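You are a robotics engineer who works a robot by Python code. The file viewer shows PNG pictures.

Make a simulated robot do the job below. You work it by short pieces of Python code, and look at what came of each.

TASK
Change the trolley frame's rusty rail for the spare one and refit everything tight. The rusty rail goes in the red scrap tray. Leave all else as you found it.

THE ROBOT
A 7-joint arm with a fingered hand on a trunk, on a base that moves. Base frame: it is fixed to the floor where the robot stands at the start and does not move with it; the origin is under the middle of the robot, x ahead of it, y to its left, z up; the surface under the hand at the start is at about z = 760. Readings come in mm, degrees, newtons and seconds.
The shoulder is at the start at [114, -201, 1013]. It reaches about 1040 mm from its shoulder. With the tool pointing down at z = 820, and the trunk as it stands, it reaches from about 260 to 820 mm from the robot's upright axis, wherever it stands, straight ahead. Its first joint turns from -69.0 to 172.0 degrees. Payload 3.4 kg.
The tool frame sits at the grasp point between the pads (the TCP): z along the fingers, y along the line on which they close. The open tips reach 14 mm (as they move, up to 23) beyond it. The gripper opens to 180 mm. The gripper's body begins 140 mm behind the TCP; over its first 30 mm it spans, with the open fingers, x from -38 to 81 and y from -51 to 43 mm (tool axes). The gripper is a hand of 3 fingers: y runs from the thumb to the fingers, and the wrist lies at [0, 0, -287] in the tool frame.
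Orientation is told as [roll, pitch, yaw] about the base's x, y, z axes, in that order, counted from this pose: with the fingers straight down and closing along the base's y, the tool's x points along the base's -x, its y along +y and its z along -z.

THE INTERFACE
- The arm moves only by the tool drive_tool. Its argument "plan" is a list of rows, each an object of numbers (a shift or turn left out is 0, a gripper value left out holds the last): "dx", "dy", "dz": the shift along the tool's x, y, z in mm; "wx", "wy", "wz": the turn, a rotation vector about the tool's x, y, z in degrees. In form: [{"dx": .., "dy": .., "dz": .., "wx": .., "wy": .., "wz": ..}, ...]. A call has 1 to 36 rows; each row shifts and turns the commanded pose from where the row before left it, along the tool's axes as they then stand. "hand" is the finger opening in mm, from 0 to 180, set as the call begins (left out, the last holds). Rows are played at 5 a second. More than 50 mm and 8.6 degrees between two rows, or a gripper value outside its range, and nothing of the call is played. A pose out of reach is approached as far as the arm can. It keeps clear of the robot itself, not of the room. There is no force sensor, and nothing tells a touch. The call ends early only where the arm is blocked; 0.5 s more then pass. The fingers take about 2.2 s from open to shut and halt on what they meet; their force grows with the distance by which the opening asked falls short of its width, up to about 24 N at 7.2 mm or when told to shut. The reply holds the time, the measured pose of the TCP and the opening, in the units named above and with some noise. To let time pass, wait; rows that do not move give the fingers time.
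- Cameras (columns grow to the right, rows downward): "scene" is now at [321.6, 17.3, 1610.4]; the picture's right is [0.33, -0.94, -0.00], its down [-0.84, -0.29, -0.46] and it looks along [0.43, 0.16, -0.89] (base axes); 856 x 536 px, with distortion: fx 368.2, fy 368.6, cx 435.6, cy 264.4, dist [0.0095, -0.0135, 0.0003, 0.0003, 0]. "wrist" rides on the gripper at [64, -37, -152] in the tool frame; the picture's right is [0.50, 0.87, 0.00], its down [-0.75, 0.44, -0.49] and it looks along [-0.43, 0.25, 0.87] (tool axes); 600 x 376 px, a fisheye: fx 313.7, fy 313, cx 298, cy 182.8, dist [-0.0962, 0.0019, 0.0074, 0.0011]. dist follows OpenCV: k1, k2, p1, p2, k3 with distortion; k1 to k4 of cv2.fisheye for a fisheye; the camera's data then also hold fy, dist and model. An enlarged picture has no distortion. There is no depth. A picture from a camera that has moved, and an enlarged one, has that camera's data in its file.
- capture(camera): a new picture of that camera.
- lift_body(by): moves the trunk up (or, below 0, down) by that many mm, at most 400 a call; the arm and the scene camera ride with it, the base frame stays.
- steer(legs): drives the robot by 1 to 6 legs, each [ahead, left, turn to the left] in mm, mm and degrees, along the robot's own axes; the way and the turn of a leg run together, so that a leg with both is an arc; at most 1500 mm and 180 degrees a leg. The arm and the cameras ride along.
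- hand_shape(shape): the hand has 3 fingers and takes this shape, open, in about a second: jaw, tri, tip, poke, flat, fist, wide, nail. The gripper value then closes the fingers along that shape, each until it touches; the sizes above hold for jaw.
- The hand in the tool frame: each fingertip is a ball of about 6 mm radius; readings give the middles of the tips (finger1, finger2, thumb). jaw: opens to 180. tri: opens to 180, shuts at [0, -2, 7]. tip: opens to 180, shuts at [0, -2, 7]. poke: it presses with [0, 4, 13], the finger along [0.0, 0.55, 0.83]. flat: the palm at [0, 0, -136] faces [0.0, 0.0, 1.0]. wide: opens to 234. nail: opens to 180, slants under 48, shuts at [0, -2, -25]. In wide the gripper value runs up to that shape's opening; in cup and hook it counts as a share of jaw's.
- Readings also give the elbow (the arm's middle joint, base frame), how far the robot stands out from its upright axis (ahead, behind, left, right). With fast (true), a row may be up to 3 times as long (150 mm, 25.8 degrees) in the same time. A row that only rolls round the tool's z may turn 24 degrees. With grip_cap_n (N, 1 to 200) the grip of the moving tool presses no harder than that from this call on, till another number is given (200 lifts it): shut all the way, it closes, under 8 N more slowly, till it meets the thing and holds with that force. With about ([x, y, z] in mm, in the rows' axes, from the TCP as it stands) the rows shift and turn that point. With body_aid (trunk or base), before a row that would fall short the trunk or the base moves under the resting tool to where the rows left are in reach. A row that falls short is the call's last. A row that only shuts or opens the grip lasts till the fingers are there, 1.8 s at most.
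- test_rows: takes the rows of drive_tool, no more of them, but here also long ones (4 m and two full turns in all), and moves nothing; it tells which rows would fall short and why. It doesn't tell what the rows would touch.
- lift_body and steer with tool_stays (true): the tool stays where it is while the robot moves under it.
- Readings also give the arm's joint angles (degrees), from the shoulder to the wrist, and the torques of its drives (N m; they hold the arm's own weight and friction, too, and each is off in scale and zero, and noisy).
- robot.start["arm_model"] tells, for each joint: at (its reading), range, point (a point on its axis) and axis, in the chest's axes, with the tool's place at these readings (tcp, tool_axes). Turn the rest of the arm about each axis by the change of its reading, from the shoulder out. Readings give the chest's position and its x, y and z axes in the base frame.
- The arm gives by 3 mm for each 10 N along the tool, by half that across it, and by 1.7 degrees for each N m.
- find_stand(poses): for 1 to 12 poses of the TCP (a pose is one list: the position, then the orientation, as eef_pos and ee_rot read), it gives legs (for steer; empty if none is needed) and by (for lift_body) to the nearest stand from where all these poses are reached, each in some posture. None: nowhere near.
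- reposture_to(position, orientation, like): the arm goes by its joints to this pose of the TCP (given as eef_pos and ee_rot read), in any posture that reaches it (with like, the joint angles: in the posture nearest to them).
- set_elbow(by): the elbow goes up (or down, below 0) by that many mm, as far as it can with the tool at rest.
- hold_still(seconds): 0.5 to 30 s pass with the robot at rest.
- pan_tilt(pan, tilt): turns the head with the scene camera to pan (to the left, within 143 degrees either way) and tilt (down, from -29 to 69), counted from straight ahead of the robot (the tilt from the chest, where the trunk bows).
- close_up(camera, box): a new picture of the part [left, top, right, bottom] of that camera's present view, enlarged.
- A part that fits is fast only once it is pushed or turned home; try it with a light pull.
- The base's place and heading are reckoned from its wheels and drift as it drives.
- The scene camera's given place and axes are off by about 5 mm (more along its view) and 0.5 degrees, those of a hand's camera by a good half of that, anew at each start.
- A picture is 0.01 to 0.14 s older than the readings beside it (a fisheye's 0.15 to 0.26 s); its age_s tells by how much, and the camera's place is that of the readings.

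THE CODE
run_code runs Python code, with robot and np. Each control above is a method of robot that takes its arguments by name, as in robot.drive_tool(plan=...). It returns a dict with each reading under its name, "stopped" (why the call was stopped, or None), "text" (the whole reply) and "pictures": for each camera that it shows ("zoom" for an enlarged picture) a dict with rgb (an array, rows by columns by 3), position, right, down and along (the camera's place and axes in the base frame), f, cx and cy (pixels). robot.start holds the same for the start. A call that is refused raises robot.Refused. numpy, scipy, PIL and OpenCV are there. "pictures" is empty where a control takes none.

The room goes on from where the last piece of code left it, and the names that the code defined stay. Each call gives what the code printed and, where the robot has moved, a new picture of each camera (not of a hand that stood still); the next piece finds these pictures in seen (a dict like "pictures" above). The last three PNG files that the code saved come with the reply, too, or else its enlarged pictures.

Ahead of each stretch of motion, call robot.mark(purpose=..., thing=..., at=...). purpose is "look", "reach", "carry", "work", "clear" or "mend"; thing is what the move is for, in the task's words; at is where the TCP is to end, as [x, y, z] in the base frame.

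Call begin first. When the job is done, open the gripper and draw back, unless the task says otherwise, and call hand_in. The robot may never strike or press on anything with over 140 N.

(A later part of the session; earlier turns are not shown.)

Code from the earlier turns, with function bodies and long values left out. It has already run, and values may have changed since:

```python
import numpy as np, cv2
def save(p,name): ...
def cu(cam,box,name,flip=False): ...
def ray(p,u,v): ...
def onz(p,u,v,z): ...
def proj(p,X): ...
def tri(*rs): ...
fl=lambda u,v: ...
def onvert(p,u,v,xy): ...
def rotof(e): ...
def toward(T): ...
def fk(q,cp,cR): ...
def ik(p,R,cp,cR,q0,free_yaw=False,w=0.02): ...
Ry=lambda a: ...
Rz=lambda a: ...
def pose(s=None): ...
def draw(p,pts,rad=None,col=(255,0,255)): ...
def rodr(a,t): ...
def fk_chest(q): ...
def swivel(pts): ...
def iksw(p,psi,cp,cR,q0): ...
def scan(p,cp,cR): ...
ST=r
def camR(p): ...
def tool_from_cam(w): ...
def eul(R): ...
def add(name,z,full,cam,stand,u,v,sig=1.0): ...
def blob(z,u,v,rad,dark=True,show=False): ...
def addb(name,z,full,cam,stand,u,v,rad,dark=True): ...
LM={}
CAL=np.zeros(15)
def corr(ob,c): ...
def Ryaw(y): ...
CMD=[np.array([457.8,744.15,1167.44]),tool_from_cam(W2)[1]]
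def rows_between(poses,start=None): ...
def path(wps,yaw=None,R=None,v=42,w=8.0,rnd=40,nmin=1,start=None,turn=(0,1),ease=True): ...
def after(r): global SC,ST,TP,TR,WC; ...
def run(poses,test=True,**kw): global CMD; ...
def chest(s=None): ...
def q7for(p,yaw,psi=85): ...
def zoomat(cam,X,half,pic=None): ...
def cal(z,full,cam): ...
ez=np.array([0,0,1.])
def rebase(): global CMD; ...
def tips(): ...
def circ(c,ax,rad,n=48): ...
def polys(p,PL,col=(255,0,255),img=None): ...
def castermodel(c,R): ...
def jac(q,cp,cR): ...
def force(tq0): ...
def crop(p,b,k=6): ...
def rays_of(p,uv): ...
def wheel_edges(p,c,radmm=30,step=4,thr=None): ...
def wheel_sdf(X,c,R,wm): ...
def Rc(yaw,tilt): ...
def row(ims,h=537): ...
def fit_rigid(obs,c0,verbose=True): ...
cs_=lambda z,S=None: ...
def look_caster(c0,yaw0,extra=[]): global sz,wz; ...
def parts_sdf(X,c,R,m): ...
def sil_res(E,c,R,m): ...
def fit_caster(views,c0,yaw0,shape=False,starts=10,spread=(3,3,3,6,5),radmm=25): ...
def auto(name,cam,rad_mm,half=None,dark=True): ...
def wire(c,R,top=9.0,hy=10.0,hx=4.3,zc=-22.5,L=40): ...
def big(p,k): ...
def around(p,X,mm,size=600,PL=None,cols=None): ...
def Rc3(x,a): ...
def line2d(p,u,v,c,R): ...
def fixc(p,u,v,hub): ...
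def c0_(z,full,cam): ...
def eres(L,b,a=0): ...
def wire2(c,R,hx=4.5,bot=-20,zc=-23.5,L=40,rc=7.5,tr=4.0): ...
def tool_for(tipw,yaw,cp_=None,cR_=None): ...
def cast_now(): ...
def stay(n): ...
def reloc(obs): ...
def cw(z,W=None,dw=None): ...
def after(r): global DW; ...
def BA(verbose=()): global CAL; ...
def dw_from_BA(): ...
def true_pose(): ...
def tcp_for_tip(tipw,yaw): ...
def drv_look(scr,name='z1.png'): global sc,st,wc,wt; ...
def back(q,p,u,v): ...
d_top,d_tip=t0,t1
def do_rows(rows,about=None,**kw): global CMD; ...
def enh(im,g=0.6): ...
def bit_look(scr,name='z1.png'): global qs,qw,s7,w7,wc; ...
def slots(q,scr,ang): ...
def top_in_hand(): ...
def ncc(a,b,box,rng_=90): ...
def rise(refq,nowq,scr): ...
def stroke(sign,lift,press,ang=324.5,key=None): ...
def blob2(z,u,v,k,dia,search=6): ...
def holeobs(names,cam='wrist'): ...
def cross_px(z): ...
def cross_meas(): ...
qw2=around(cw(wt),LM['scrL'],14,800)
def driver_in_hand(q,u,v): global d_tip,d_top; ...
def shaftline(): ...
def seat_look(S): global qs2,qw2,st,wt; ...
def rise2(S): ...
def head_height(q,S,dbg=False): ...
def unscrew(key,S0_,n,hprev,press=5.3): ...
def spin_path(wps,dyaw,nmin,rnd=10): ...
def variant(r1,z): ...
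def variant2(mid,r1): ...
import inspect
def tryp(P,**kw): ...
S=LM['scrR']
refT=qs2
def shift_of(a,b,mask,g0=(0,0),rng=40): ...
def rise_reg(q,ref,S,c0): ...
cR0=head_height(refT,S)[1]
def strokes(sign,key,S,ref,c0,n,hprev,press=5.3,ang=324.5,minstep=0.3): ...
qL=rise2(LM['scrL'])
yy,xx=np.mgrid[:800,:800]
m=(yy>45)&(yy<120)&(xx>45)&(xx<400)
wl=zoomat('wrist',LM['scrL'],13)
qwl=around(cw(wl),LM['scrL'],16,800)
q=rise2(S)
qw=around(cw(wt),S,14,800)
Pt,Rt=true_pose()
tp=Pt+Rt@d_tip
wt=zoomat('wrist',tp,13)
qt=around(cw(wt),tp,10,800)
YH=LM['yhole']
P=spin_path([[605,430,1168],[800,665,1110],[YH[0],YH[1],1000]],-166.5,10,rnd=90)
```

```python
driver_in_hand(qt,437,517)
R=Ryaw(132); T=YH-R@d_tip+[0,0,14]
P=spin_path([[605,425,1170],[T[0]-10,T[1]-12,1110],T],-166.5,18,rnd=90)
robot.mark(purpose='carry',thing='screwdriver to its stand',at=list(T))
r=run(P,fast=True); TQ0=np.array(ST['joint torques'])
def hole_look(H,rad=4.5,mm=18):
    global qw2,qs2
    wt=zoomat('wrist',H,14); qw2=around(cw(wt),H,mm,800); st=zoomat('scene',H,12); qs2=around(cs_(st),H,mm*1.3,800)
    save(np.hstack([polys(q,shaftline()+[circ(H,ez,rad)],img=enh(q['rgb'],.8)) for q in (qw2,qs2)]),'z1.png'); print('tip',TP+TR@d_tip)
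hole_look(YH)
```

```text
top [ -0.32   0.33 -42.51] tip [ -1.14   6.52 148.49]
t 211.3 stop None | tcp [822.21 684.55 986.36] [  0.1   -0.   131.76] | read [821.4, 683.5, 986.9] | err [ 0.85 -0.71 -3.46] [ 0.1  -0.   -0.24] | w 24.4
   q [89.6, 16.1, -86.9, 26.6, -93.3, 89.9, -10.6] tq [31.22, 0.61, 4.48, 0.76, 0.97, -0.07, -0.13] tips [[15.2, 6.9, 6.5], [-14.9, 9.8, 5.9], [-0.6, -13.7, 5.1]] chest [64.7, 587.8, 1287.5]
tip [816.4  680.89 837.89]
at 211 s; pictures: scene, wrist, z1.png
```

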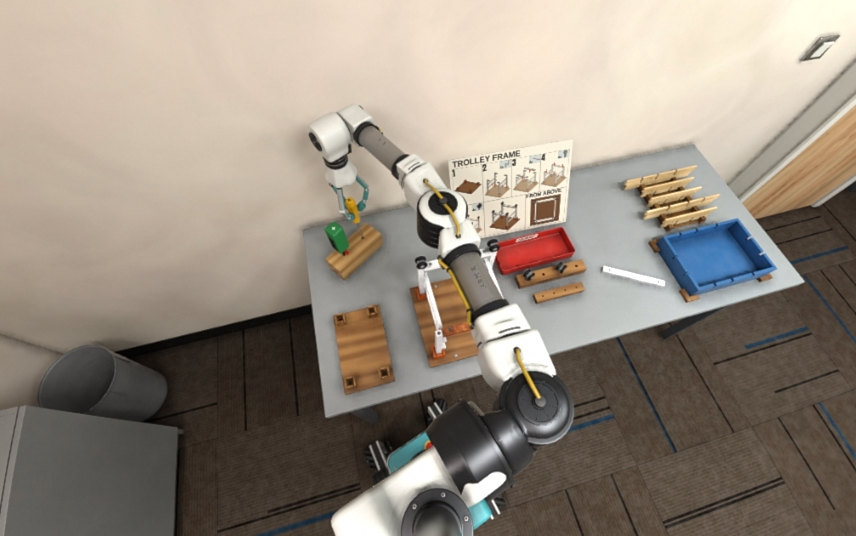

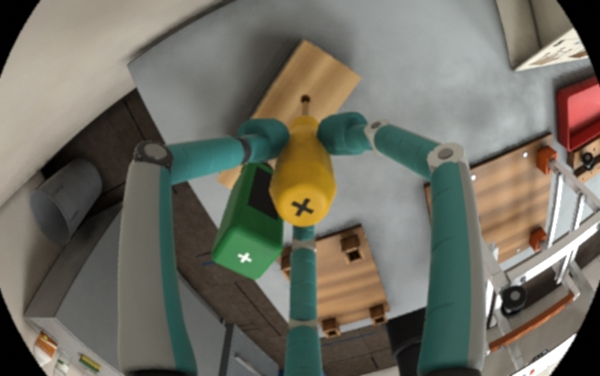

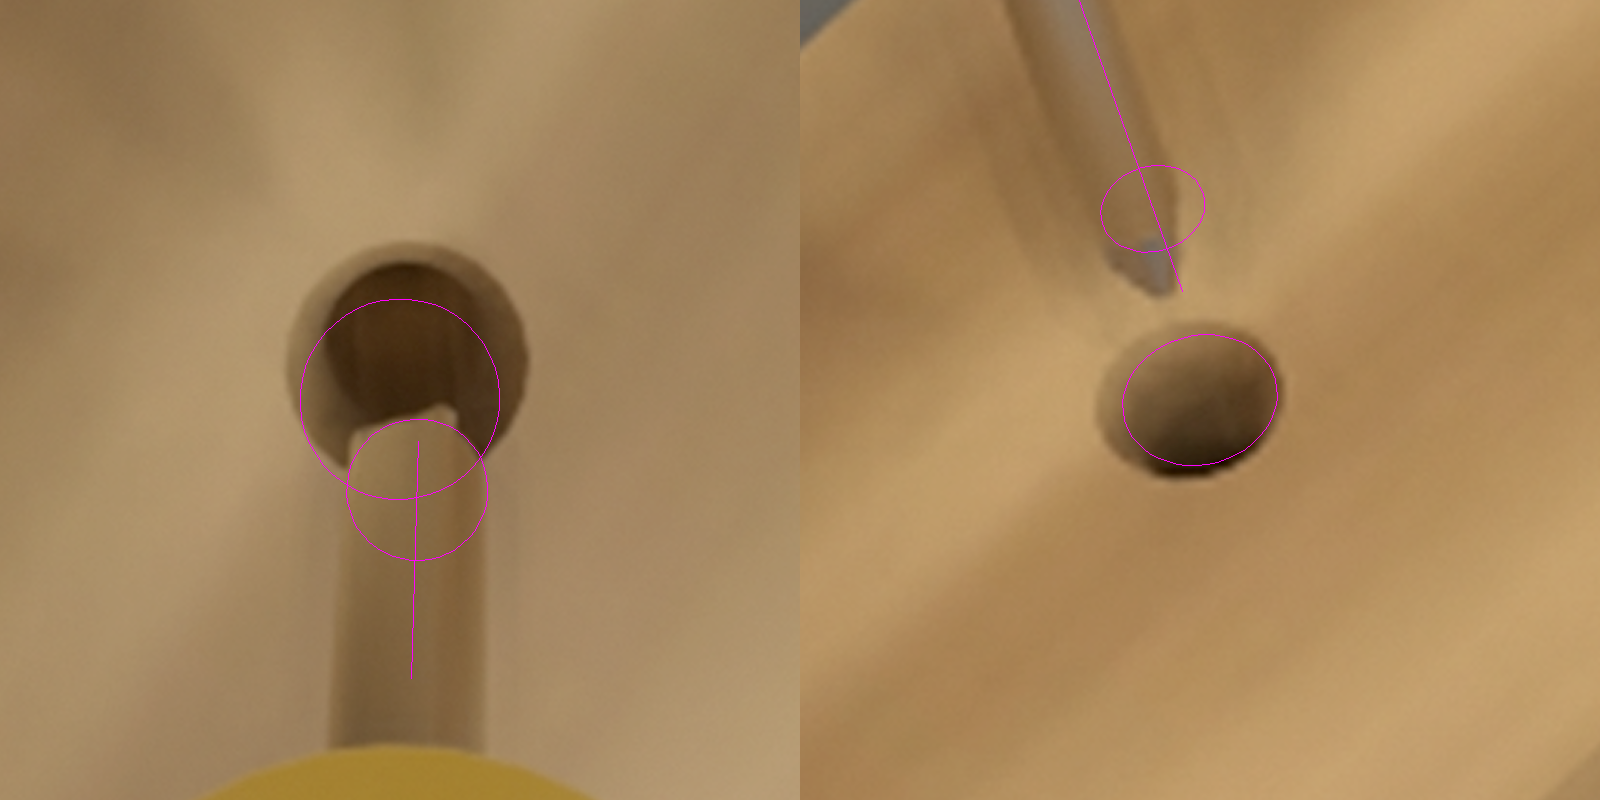

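```python
R=CMD[1]; p1=CMD[0]+[0.8,-0.3,-17]; p2=p1+R@[-0.3,2.0,0]+[0,0,-57.5]
robot.mark(purpose='carry',thing='screwdriver to its stand',at=list(p2))
r=run(path([p1,p2],v=12,rnd=3)); print(force(TQ0),top_in_hand(),TP+TR@top_in_hand()[0])
z=zoomat('scene',YH+[0,0,70],34); save(z,'z1.png')
```

```text
t 213.5 stop None | tcp [820.23 681.34 915.39] [ -0.05  -0.03 131.86] | read [818.2, 679.1, 915.4] | err [-0.25 -2.51  0.07] [-0.05 -0.03 -0.14] | w 24.7
   q [84.0, 16.0, -87.3, 25.7, -93.7, 84.1, -11.3] tq [30.18, 0.61, 4.03, 0.7, 0.72, -0.07, -0.08] tips [[13.6, 6.1, 6.1], [-14.9, 9.8, 5.9], [-0.6, -13.7, 5.1]] chest [64.7, 587.9, 1287.5]
[ 0.21 -0.32 -1.65] (array([ -0.01,   1.66, -42.53]), np.float64(-2.190203243752225)) [818.97 680.21 957.93]
at 214 s; pictures: scene, wrist, z1.png
```

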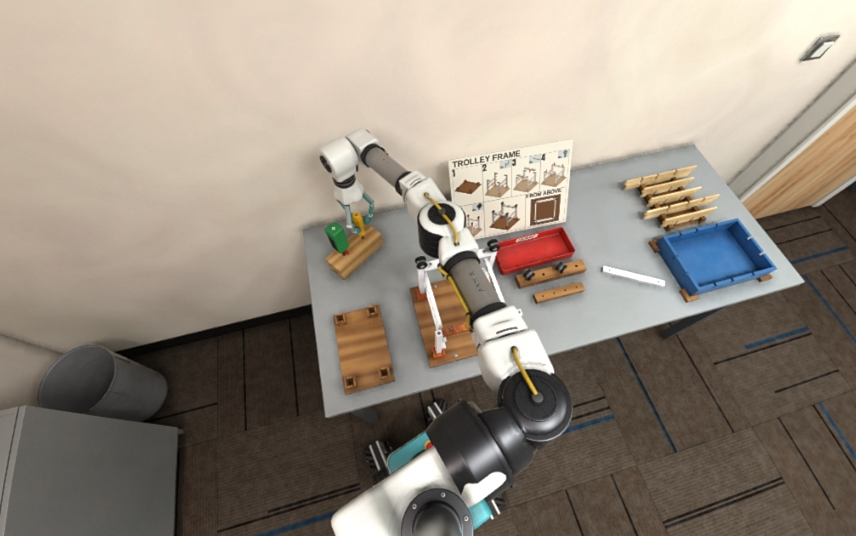

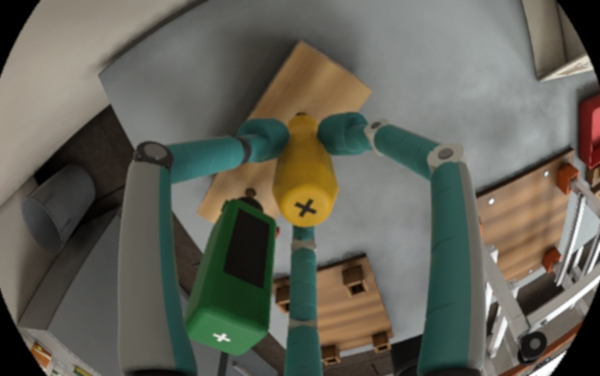

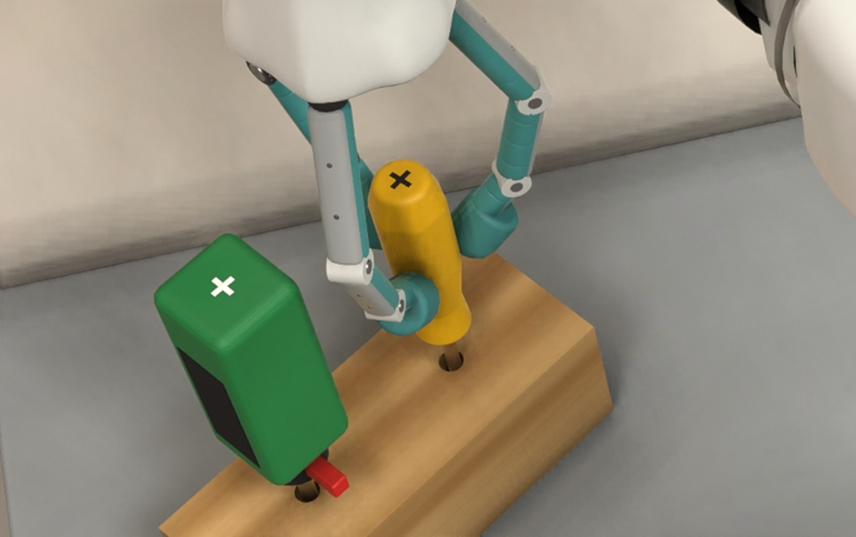

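```python
Tw=[TP+TR@np.array(t) for t in ST['fingertips']]
z=zoomat('scene',TP,16); qa=around(cs_(z),TP+[0,0,0],45,900)
z=zoomat('wrist',TP+[0,0,-5],75); qb=around(cw(z),TP+[0,0,-5],40,900)
save(np.hstack([draw(qa,Tw,6),draw(qb,Tw,6)]),'z1.png')
```

```text
at 214 s; pictures: z1.png
```

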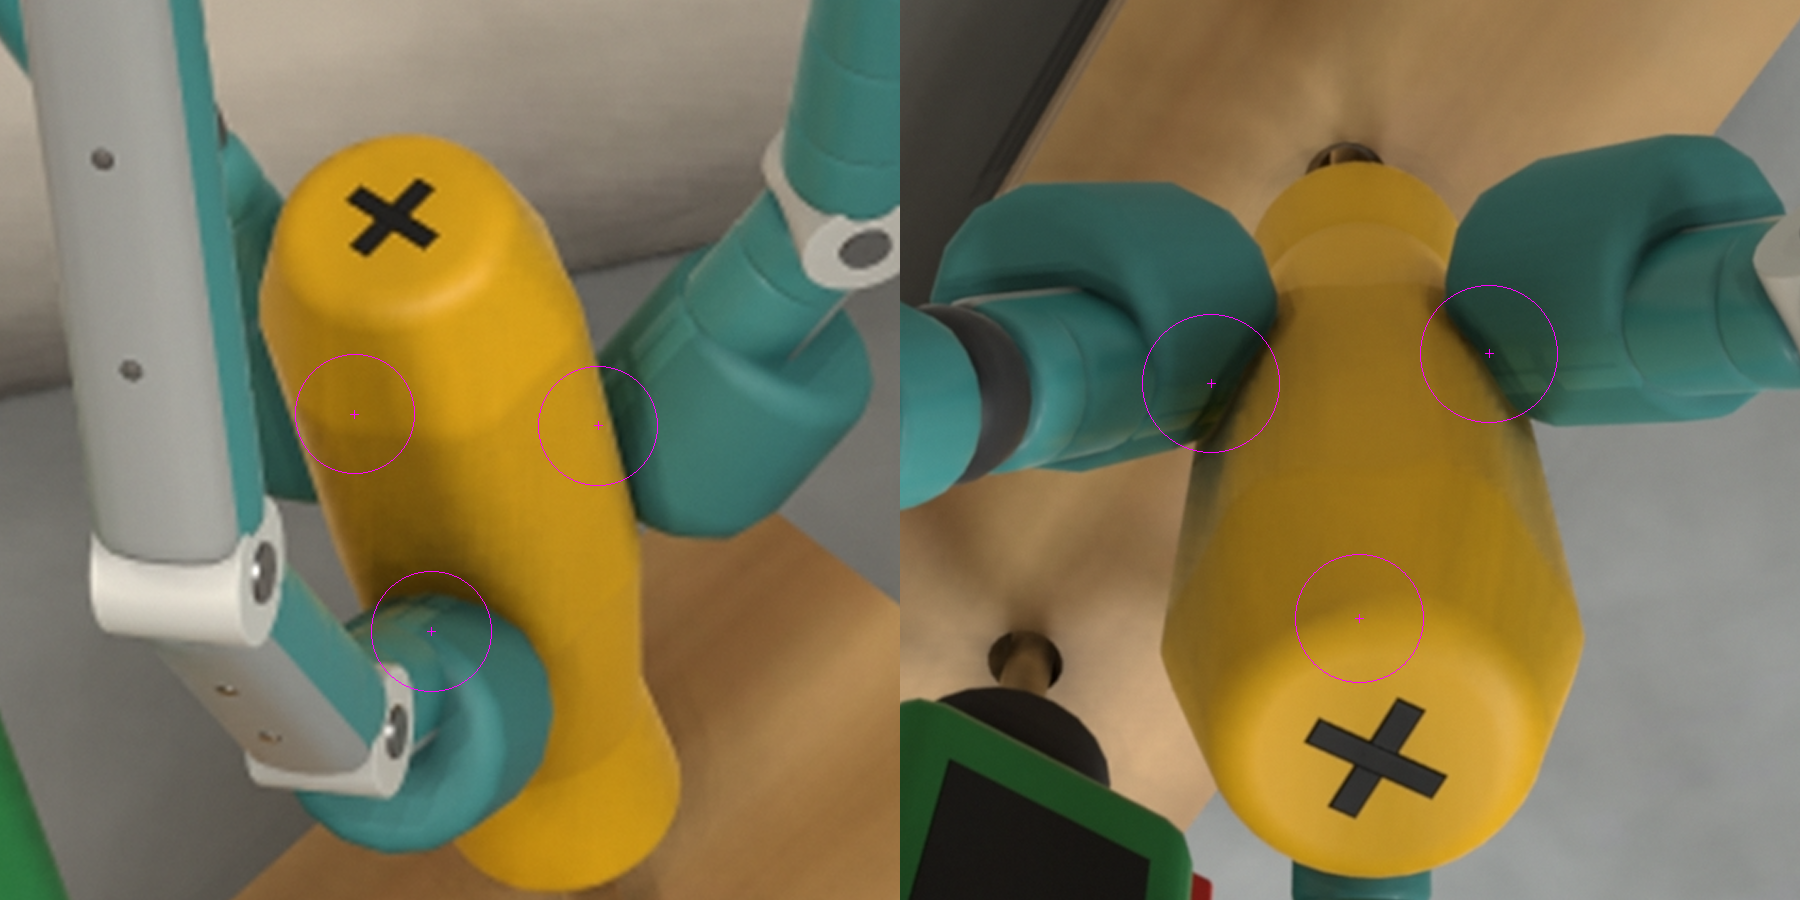

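```python
R=CMD[1]
robot.mark(purpose='carry',thing='screwdriver to its stand',at=list(CMD[0]+[-0.5,0,-3.5]))
r=run(path([CMD[0]+[-0.5,0,-3.5]],nmin=2)); print(force(TQ0),TP+TR@top_in_hand()[0])
robot.mark(purpose='clear',thing='screwdriver',at=list(CMD[0]+[0,0,90]))
r=run(stay(1),hand=52); print(TP+TR@top_in_hand()[0],top_in_hand())
```

```text
t 214.3 stop None | tcp [819.75 681.12 911.15] [ -0.01   0.04 131.88] | read [818.1, 681.2, 911.7] | err [-0.23 -2.73 -0.68] [-0.01  0.04 -0.12] | w 24.7
   q [83.7, 16.0, -87.4, 25.7, -93.8, 83.8, -11.2] tq [30.19, 0.41, 3.9, 1.33, 0.78, -0.06, -0.05] tips [[13.6, 6.1, 6.1], [-14.9, 9.8, 5.9], [-0.6, -13.7, 5.1]] chest [64.7, 587.9, 1287.5]
[-0.04  0.01 -1.96] [818.34 680.16 953.56]
t 215.6 stop None | tcp [818.69 680.6  909.84] [  0.22   0.09 131.88] | read [818.3, 678.7, 911.2] | err [-1.29 -3.25 -1.98] [ 0.22  0.09 -0.12] | w 51.5
   q [83.7, 15.9, -87.4, 25.5, -93.8, 83.9, -11.3] tq [30.64, 0.46, 3.97, 1.17, 0.85, -0.17, -0.06] tips [[28.2, 15.2, 7.6], [-28.1, 16.0, 6.9], [0.1, -32.0, 6.9]] chest [64.5, 587.8, 1287.5]
[818.76 681.06 952.93] (array([ -0.2 ,  -0.21, -43.14]), np.float64(-1.6483239923719053))
at 216 s; pictures: scene, wrist, 595_zoom.png, 600_zoom.png, 601_zoom.png
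```

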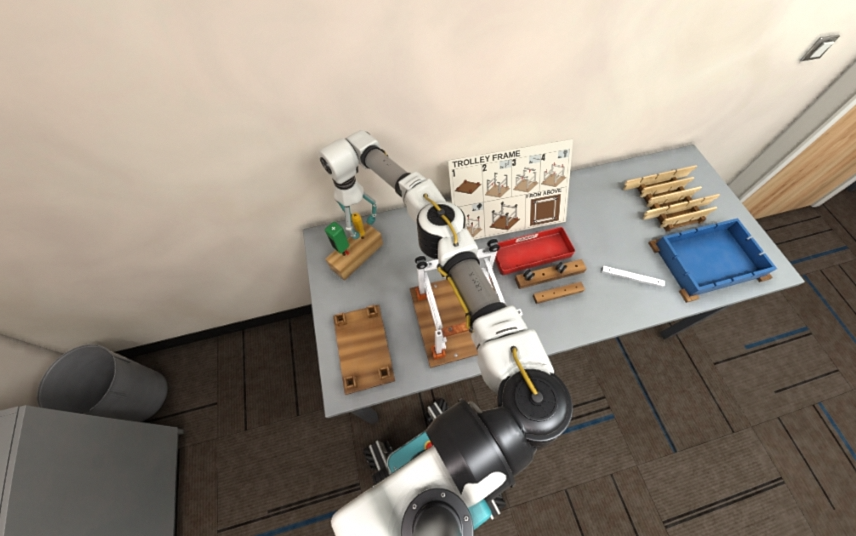

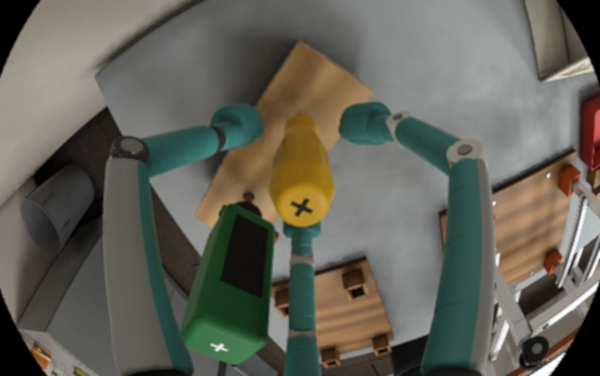

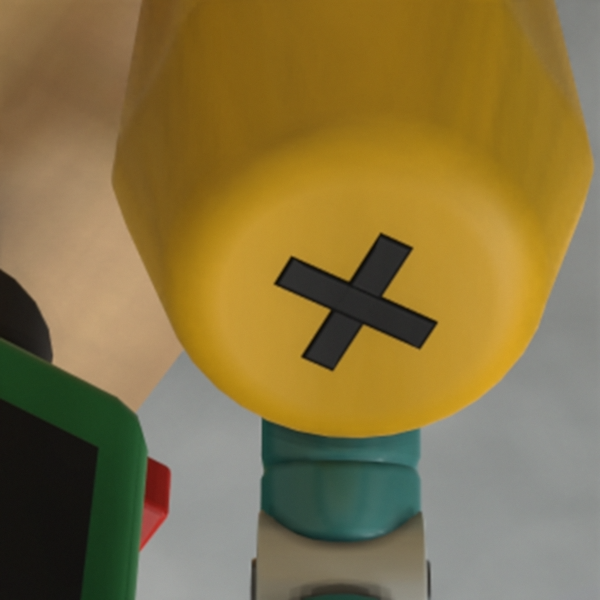

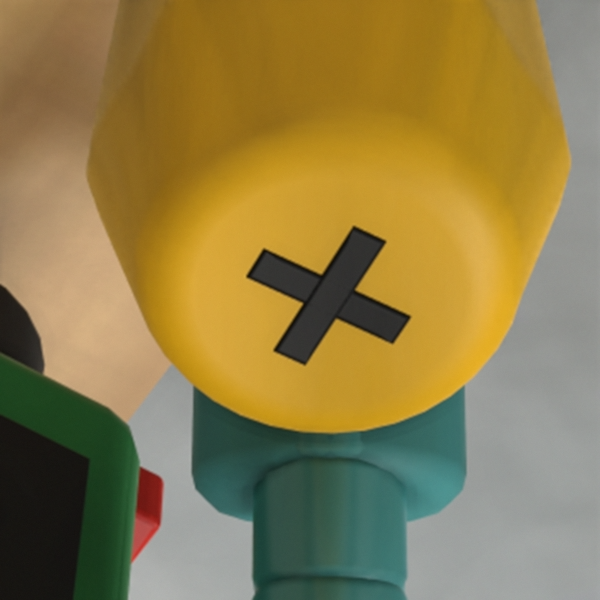

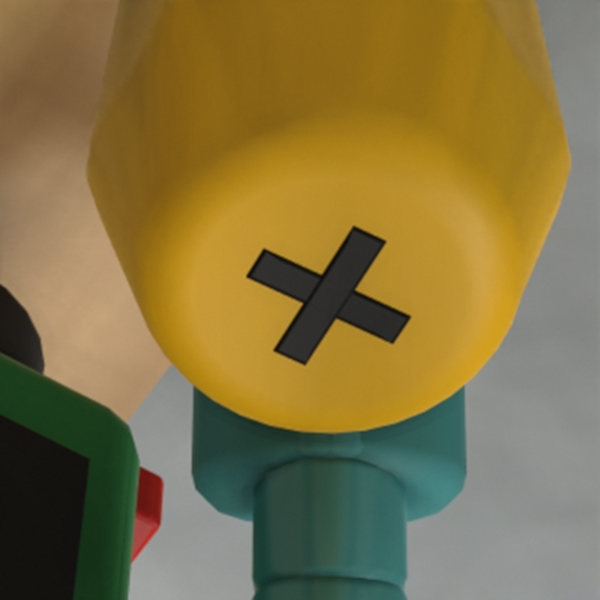

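```python
YTOP2=TP+TR@top_in_hand()[0]; YCMD=CMD[0].copy()
SL=np.array([398.0,471.8,977.3]); T=SL+[0,0,7-3.0+22]
P=path([CMD[0]+[0,0,125],[640,600,1065],T+[8,3,45],T],yaw=180,rnd=[50,100,40],turn=(0.25,0.95),v=45)
print(np.round([p for p,_ in P])); k=next(i for i,(p,_) in enumerate(P) if p[2]>985)+1
t=tryp(P); print(t,k)
if t.startswith('every'):
    robot.mark(purpose='clear',thing='screwdriver',at=list(P[k-1][0]))
    robot.drive_tool(plan=rows_between(P[:k])); CMD=[P[k-1][0].copy(),P[k-1][1].copy()]
    robot.mark(purpose='reach',thing='left screw',at=list(T))
    r=run(P[k:],hand=24); TQ0=np.array(ST['joint torques'])
    z=zoomat('scene',SL+[0,0,12],22); qa=around(cs_(z),SL+[0,0,12],36,900)
    z=zoomat('wrist',SL+[0,0,12],65); qb=around(cw(z),SL+[0,0,12],36,900)
    save(np.hstack([polys(q,[circ(SL,ez,3)],img=draw(q,tips(),6)) for q in (qb,qa)]),'z1.png')
```

```text
[[ 820.  684.  929.]
 [ 820.  684.  963.]
 [ 818.  683. 1006.]
 [ 794.  672. 1038.]
 [ 756.  654. 1047.]
 [ 718.  636. 1053.]
 [ 679.  618. 1057.]
 [ 641.  599. 1060.]
 [ 602.  579. 1061.]
 [ 564.  559. 1059.]
 [ 526.  539. 1057.]
 [ 489.  519. 1054.]
 [ 451.  499. 1052.]
 [ 415.  480. 1041.]
 [ 401.  473. 1017.]
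 [ 398.  472. 1003.]]
every row is in reach
fingertips at the last pose, as now bent (base frame): [[424.0, 454.0, 996.0], [368.0, 454.0, 997.0], [396.0, 502.0, 996.0]] 3
t 220.6 stop None | tcp [ 397.1   470.85 1002.35] [ -0.03  -0.06 179.62] | read [395.4, 469.5, 1003.0] | err [-0.9  -0.95 -0.95] [-0.03 -0.06 -0.38] | w 22.8
   q [84.4, 74.4, -82.1, 139.8, -90.0, 92.7, -3.5] tq [11.95, 1.37, 6.04, 0.18, 0.83, -0.12, -0.12] tips [[16.0, 9.5, 6.9], [-16.3, 8.9, 6.2], [0.2, -18.2, 8.3]] chest [61.5, 584.2, 1288.9]
at 221 s; pictures: scene, wrist, z1.png
```

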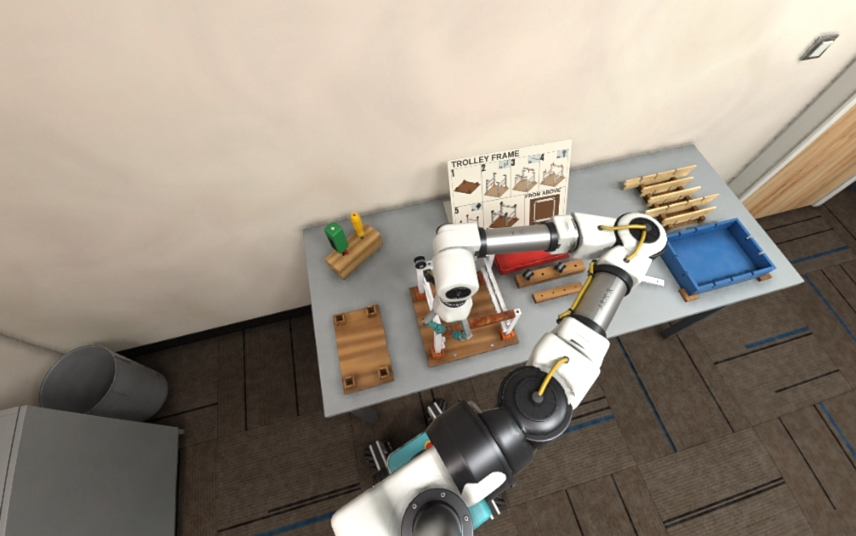

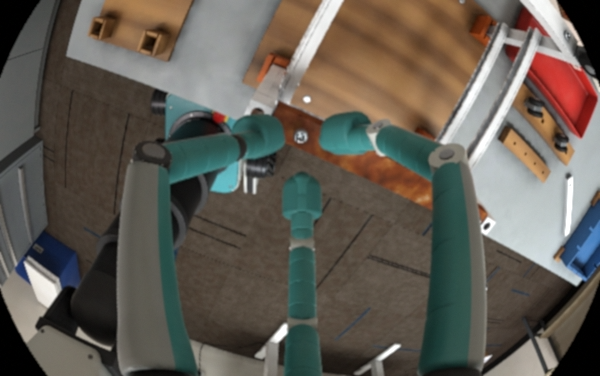

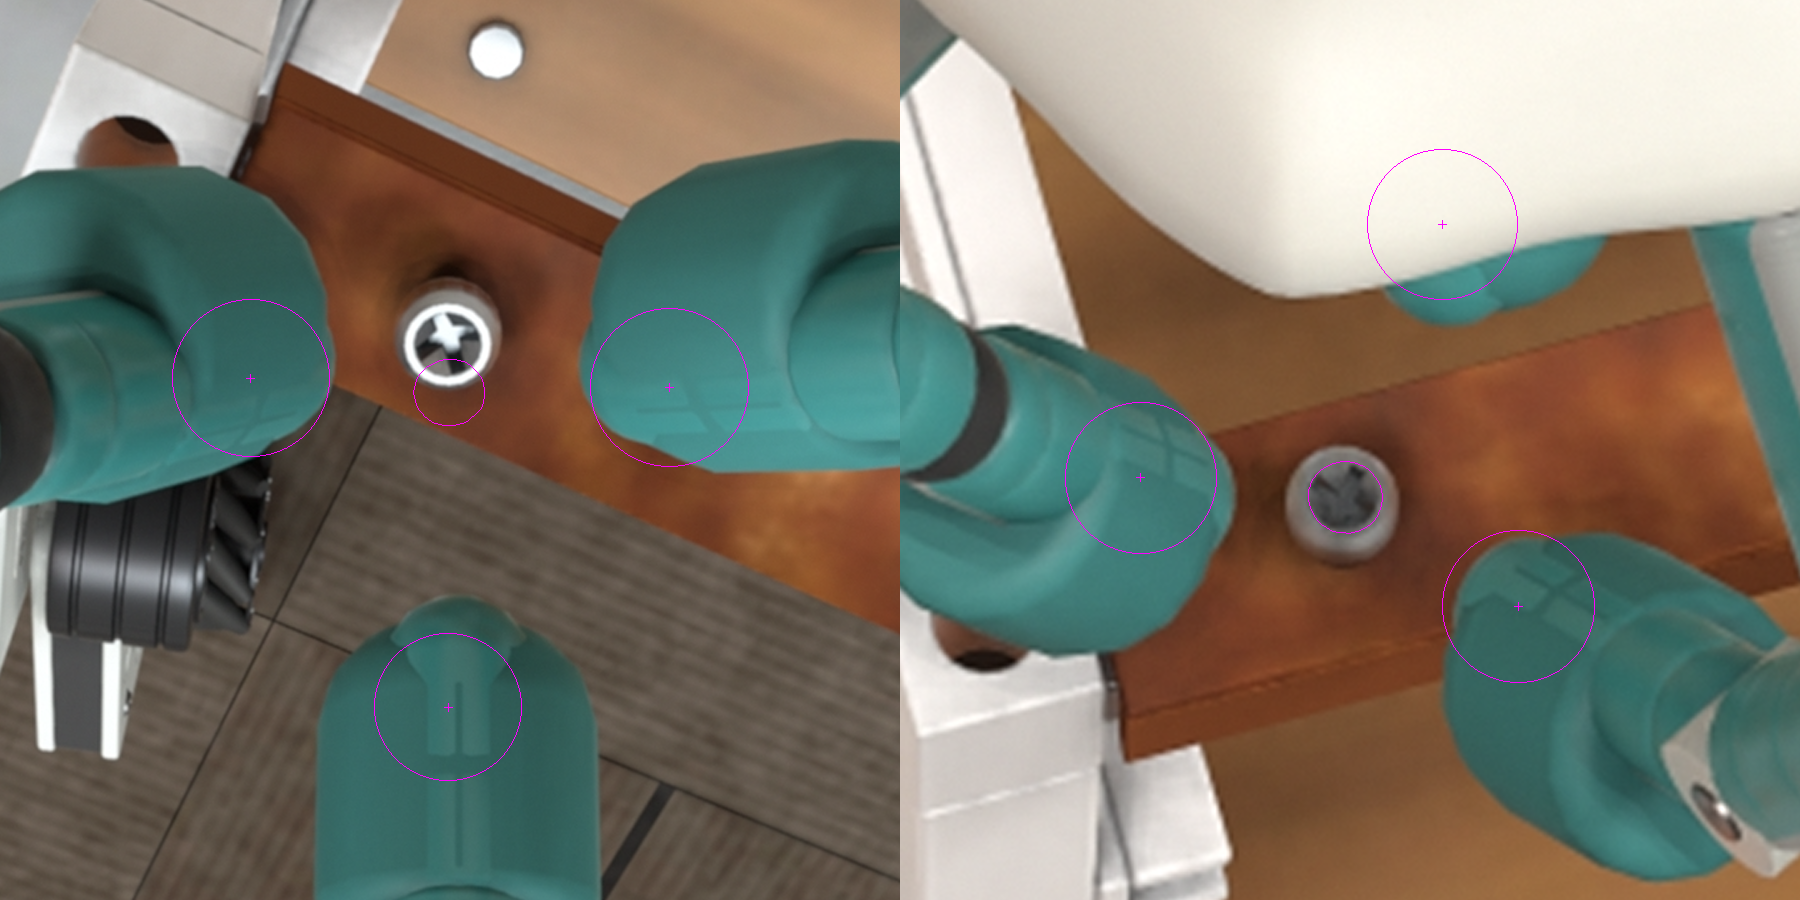

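```python
import time
def fresh():
    global WC,SC,TP,TR
    time.sleep(0.4); WC=robot.capture(camera='wrist')['pictures']['wrist']; SC=robot.capture(camera='scene')['pictures']['scene']; TP,TR=tool_from_cam(WC); print('fresh',TP,eul(TR),'err',TP-CMD[0])
fresh()
z=zoomat('scene',SL+[0,0,12],22); qa=around(cs_(z),SL+[0,0,12],36,900)
z=zoomat('wrist',SL+[0,0,12],65); qb=around(cw(z),SL+[0,0,12],36,900); print({k:v for k,v in z.items() if k!='rgb'})
save(np.hstack([polys(q,[circ(SL,ez,3),circ(LM['sockL'],ez,4.35)],img=draw(q,tips(),6)) for q in (qb,qa)]),'z1.png')
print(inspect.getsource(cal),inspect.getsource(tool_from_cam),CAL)
```

```text
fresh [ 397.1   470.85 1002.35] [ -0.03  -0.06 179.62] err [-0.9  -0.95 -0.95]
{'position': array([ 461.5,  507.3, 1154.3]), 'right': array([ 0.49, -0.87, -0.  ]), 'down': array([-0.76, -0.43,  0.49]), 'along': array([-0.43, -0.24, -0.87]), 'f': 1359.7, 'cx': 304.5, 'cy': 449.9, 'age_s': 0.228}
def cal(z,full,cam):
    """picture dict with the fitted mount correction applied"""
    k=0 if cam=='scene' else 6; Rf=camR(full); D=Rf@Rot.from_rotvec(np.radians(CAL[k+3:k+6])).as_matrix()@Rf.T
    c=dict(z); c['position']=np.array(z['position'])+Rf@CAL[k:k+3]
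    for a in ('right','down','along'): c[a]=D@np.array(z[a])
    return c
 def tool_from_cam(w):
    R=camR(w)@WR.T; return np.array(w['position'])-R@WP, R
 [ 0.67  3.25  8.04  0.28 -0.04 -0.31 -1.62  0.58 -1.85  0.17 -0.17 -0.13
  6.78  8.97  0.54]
at 221 s; pictures: z1.png
```

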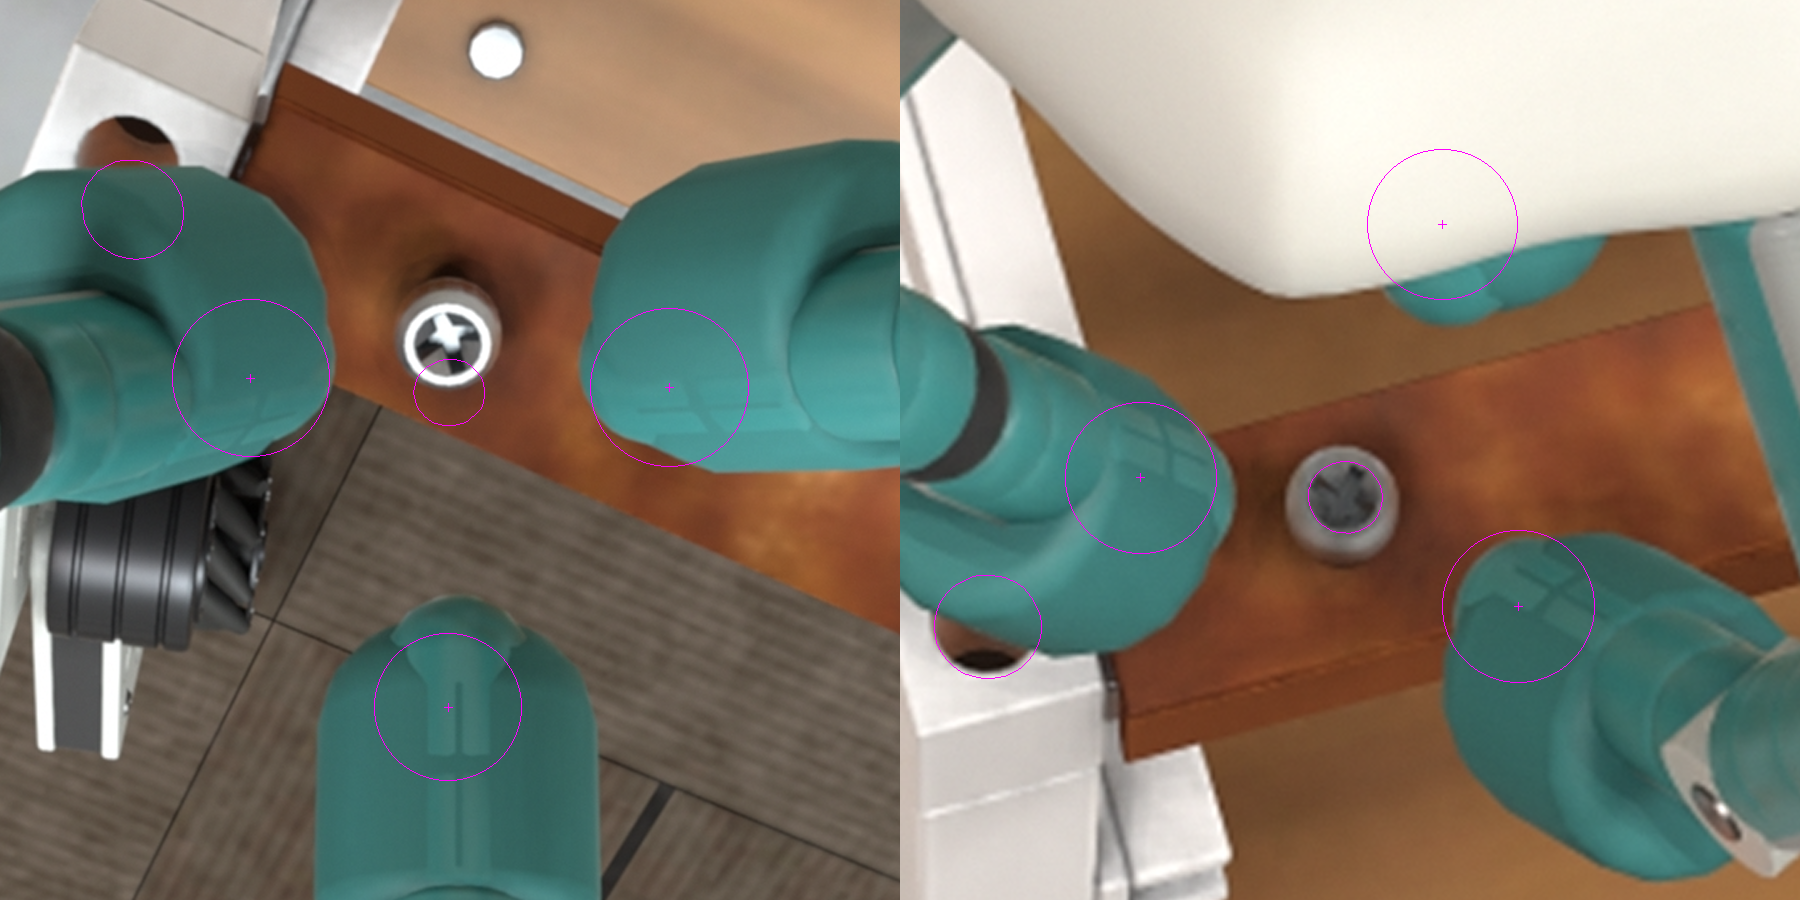

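```python
def settle(s=0.5):
    r=robot.hold_still(seconds=s); after(r)
settle()
z=zoomat('scene',SL+[0,0,12],22); qa=around(cs_(z),SL+[0,0,12],36,900)
z=zoomat('wrist',SL+[0,0,12],65); qb=around(cw(z),SL+[0,0,12],36,900)
save(np.hstack([polys(q,[circ(SL,ez,3),circ(LM['sockL'],ez,4.35)],img=draw(q,tips(),6)) for q in (qb,qa)]),'z1.png')
```

```text
t 221.1 stop None | tcp [ 397.14  470.86 1002.33] [ -0.03  -0.04 179.62] | read [395.4, 469.6, 1003.1] | err [-0.86 -0.94 -0.97] [-0.03 -0.04 -0.38] | w 22.8
   q [84.4, 74.4, -82.1, 139.8, -90.0, 92.7, -3.5] tq [12.54, 2.19, 5.83, 0.74, 0.86, -0.16, -0.09] tips [[16.0, 9.5, 6.9], [-16.3, 8.9, 6.2], [0.2, -18.2, 8.3]] chest [61.4, 584.2, 1288.9]
at 221 s; pictures: scene, wrist, z1.png
```

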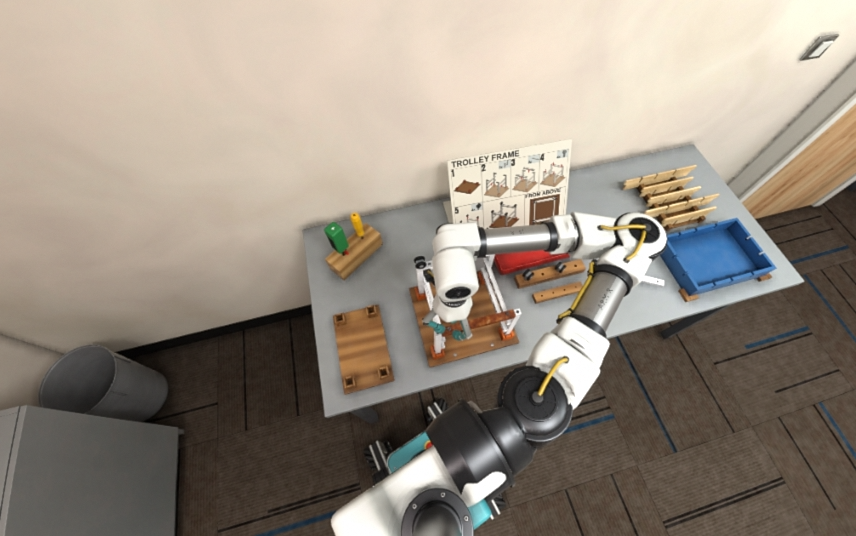

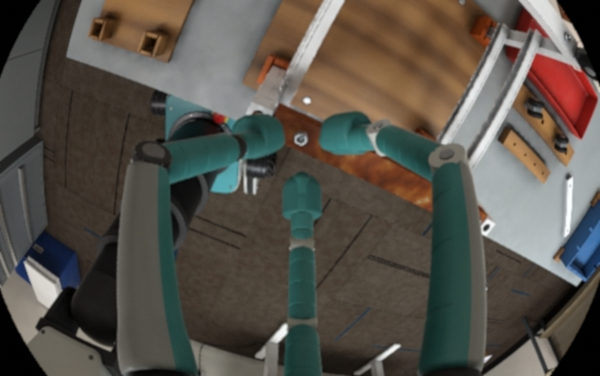

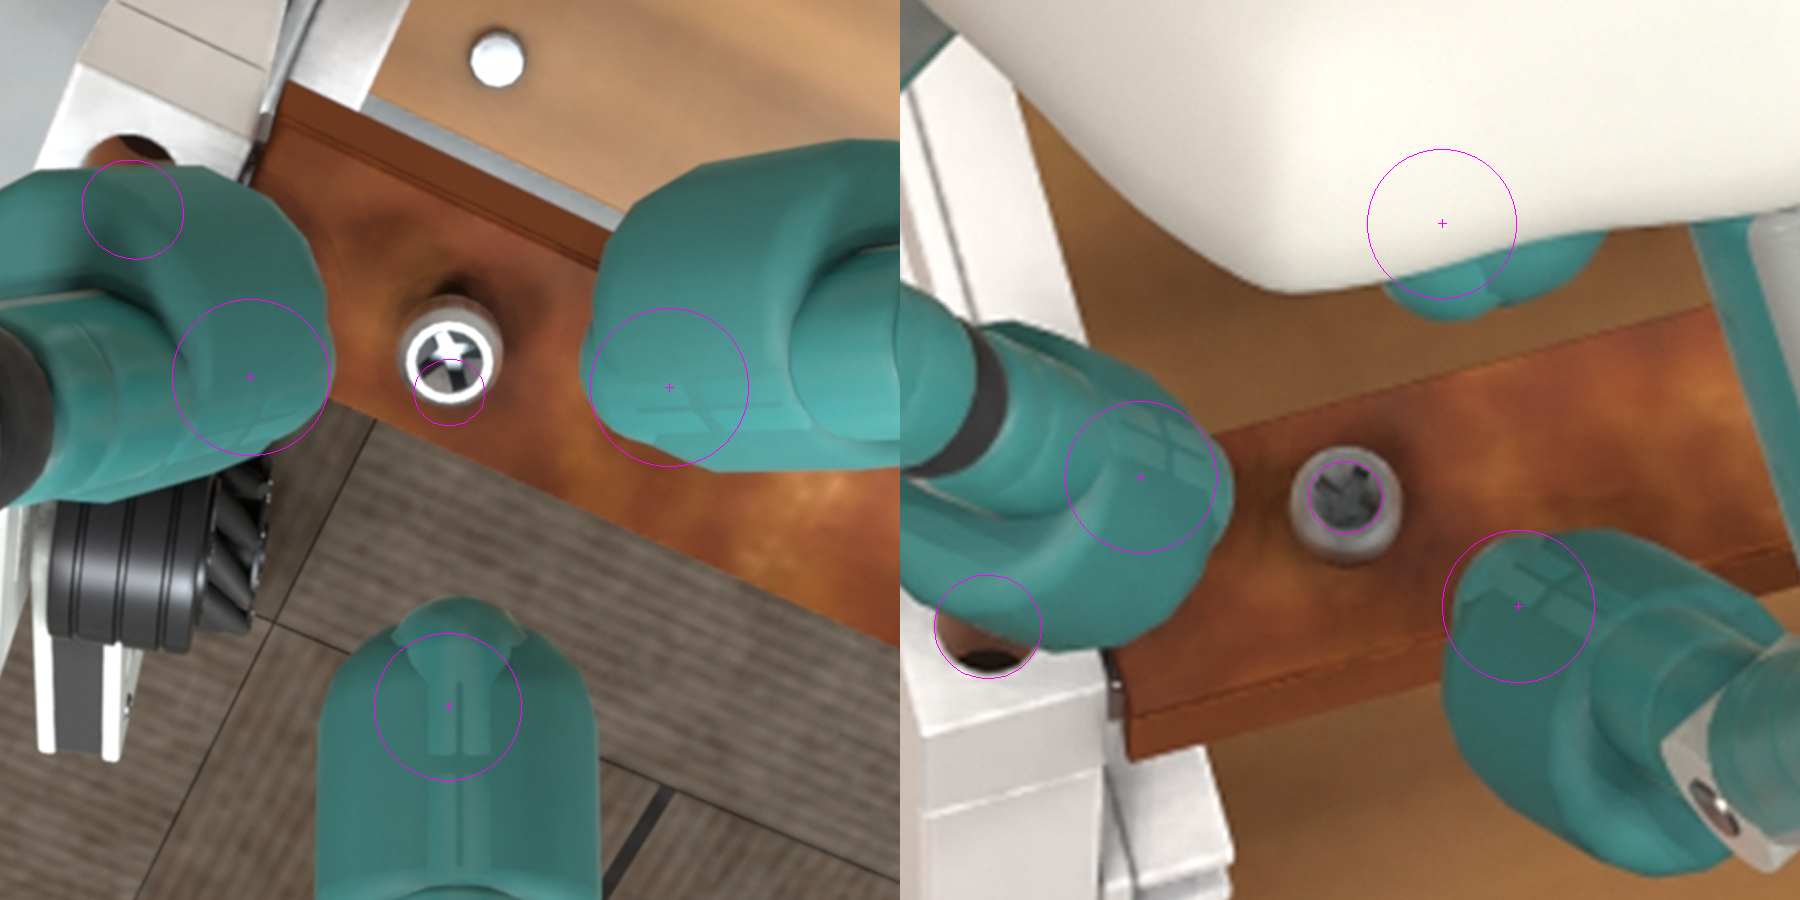

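```python
robot.mark(purpose='reach',thing='left screw',at=[398,472,981])
r=run(path([CMD[0]+[2.0,1.6,-14]],nmin=3)+stay(2)); print(force(TQ0))
def pinch_look(S,extra=[]):
    global qa,qb
    X=(S+TP+TR@[0,0,7])/2
    z=zoomat('scene',X,20); qa=around(cs_(z),X,26,900)
    z=zoomat('wrist',X,52); qb=around(cw(z),X,26,900)
    save(np.hstack([polys(q,[circ(S,ez,3)]+extra,img=draw(q,tips()+[TP+TR@[0,0,7]],6)) for q in (qb,qa)]),'z1.png')
pinch_look(SL)
```

```text
t 222.4 stop None | tcp [ 397.67  471.24 1002.72] [  0.    -0.19 179.65] | read [396.5, 469.6, 1002.7] | err [-0.33 -0.56 -0.58] [ 0.   -0.19 -0.35] | w 22.8
   q [87.5, 74.3, -85.2, 139.5, -89.6, 91.9, -3.7] tq [13.05, 0.58, 6.31, 0.27, 0.94, -0.06, -0.08] tips [[16.0, 9.5, 6.9], [-16.3, 8.9, 6.2], [0.2, -18.2, 8.3]] chest [62.1, 584.5, 1286.3]
[-0.01 -0.16  1.84]
at 222 s; pictures: scene, wrist, z1.png
```

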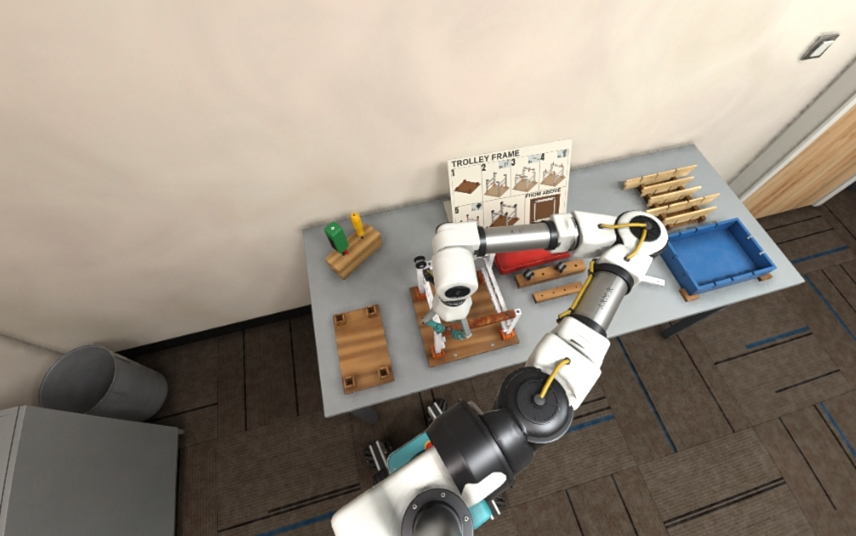

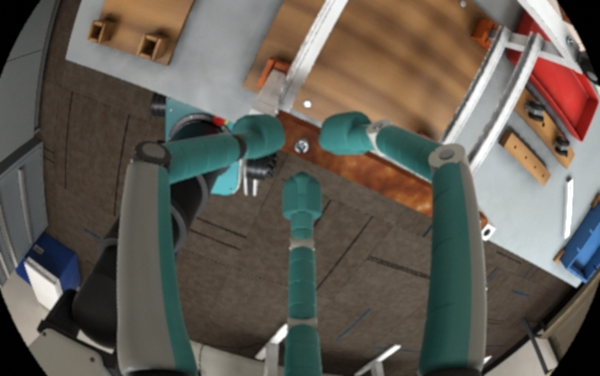

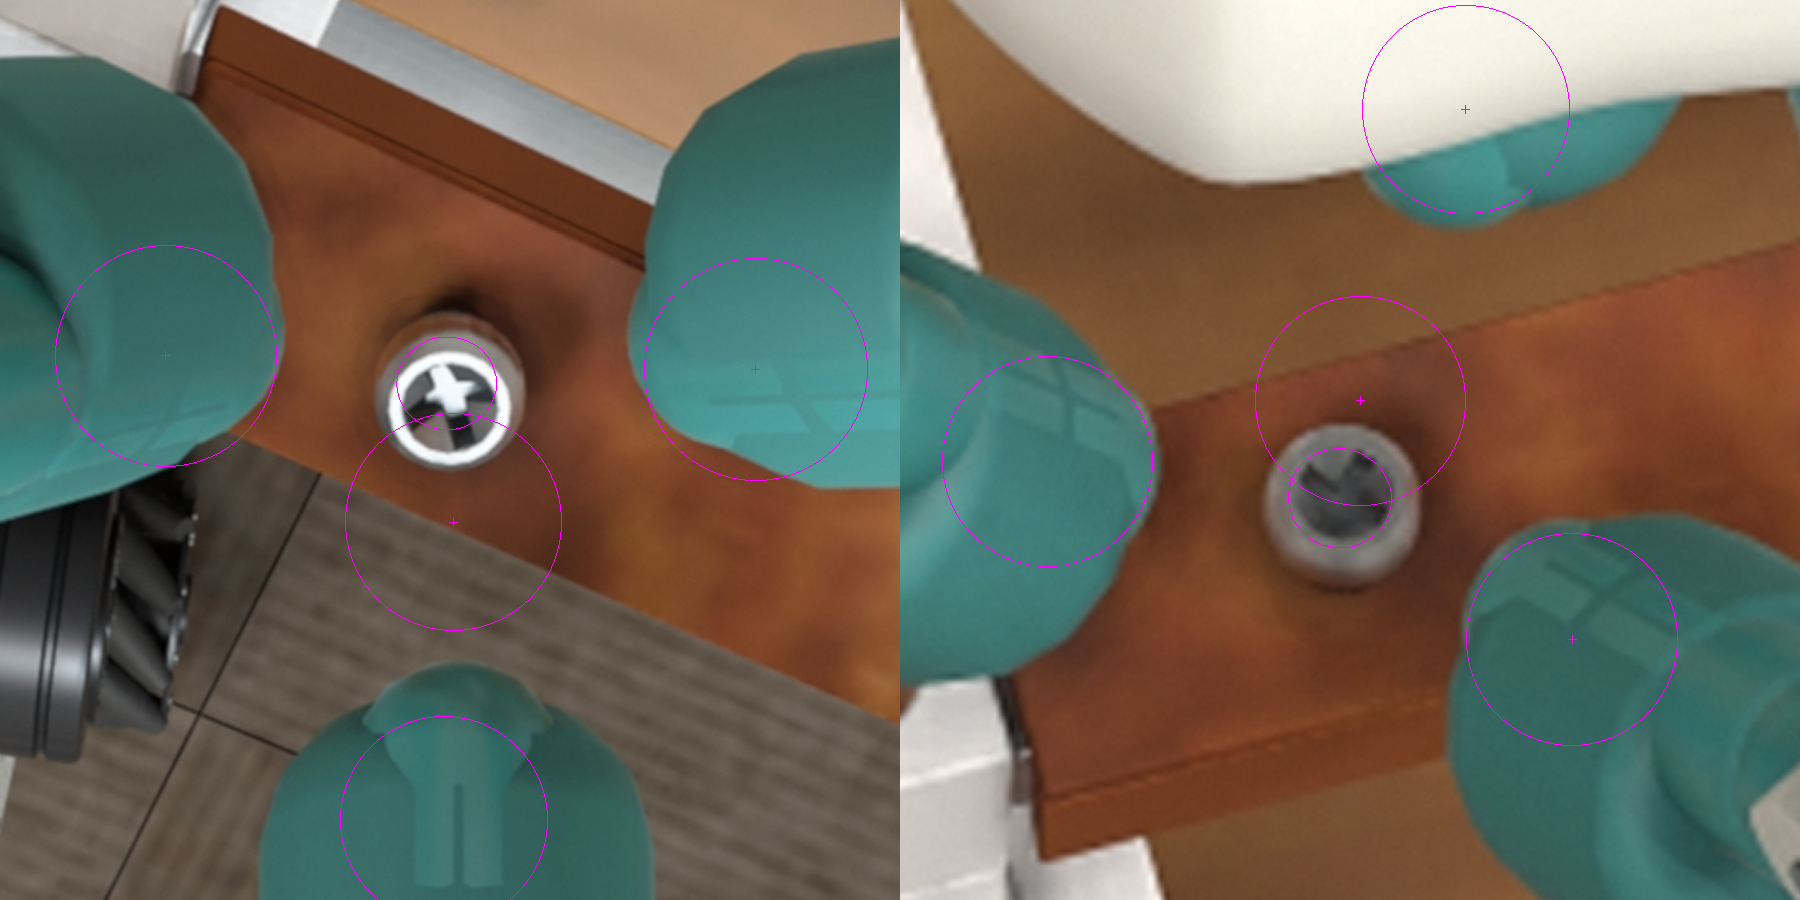

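```python
def hold(P,n=2): return P+[P[-1]]*n
TQ0=np.array(ST['joint torques'])
robot.mark(purpose='reach',thing='left screw',at=[398,472,982])
r=run(hold(path([[398.9,472.6,982.3]],nmin=4,v=8))); print(force(TQ0))
pinch_look(SL)
```

```text
t 224.2 stop None | tcp [397.72 472.89 984.1 ] [ -0.39  -0.05 179.74] | read [396.5, 472.3, 984.7] | err [-1.18  0.29  1.8 ] [-0.39 -0.05 -0.26] | w 24.4
   q [85.3, 74.4, -86.3, 139.4, -92.4, 89.9, -3.9] tq [10.44, 2.24, 3.98, 0.62, 0.12, 0.07, -0.12] tips [[16.0, 9.5, 6.9], [-16.3, 8.9, 6.2], [-0.9, -17.1, 6.5]] chest [61.4, 584.6, 1287.6]
[  0.32  -0.53 -10.21]
at 224 s; pictures: scene, wrist, z1.png
```

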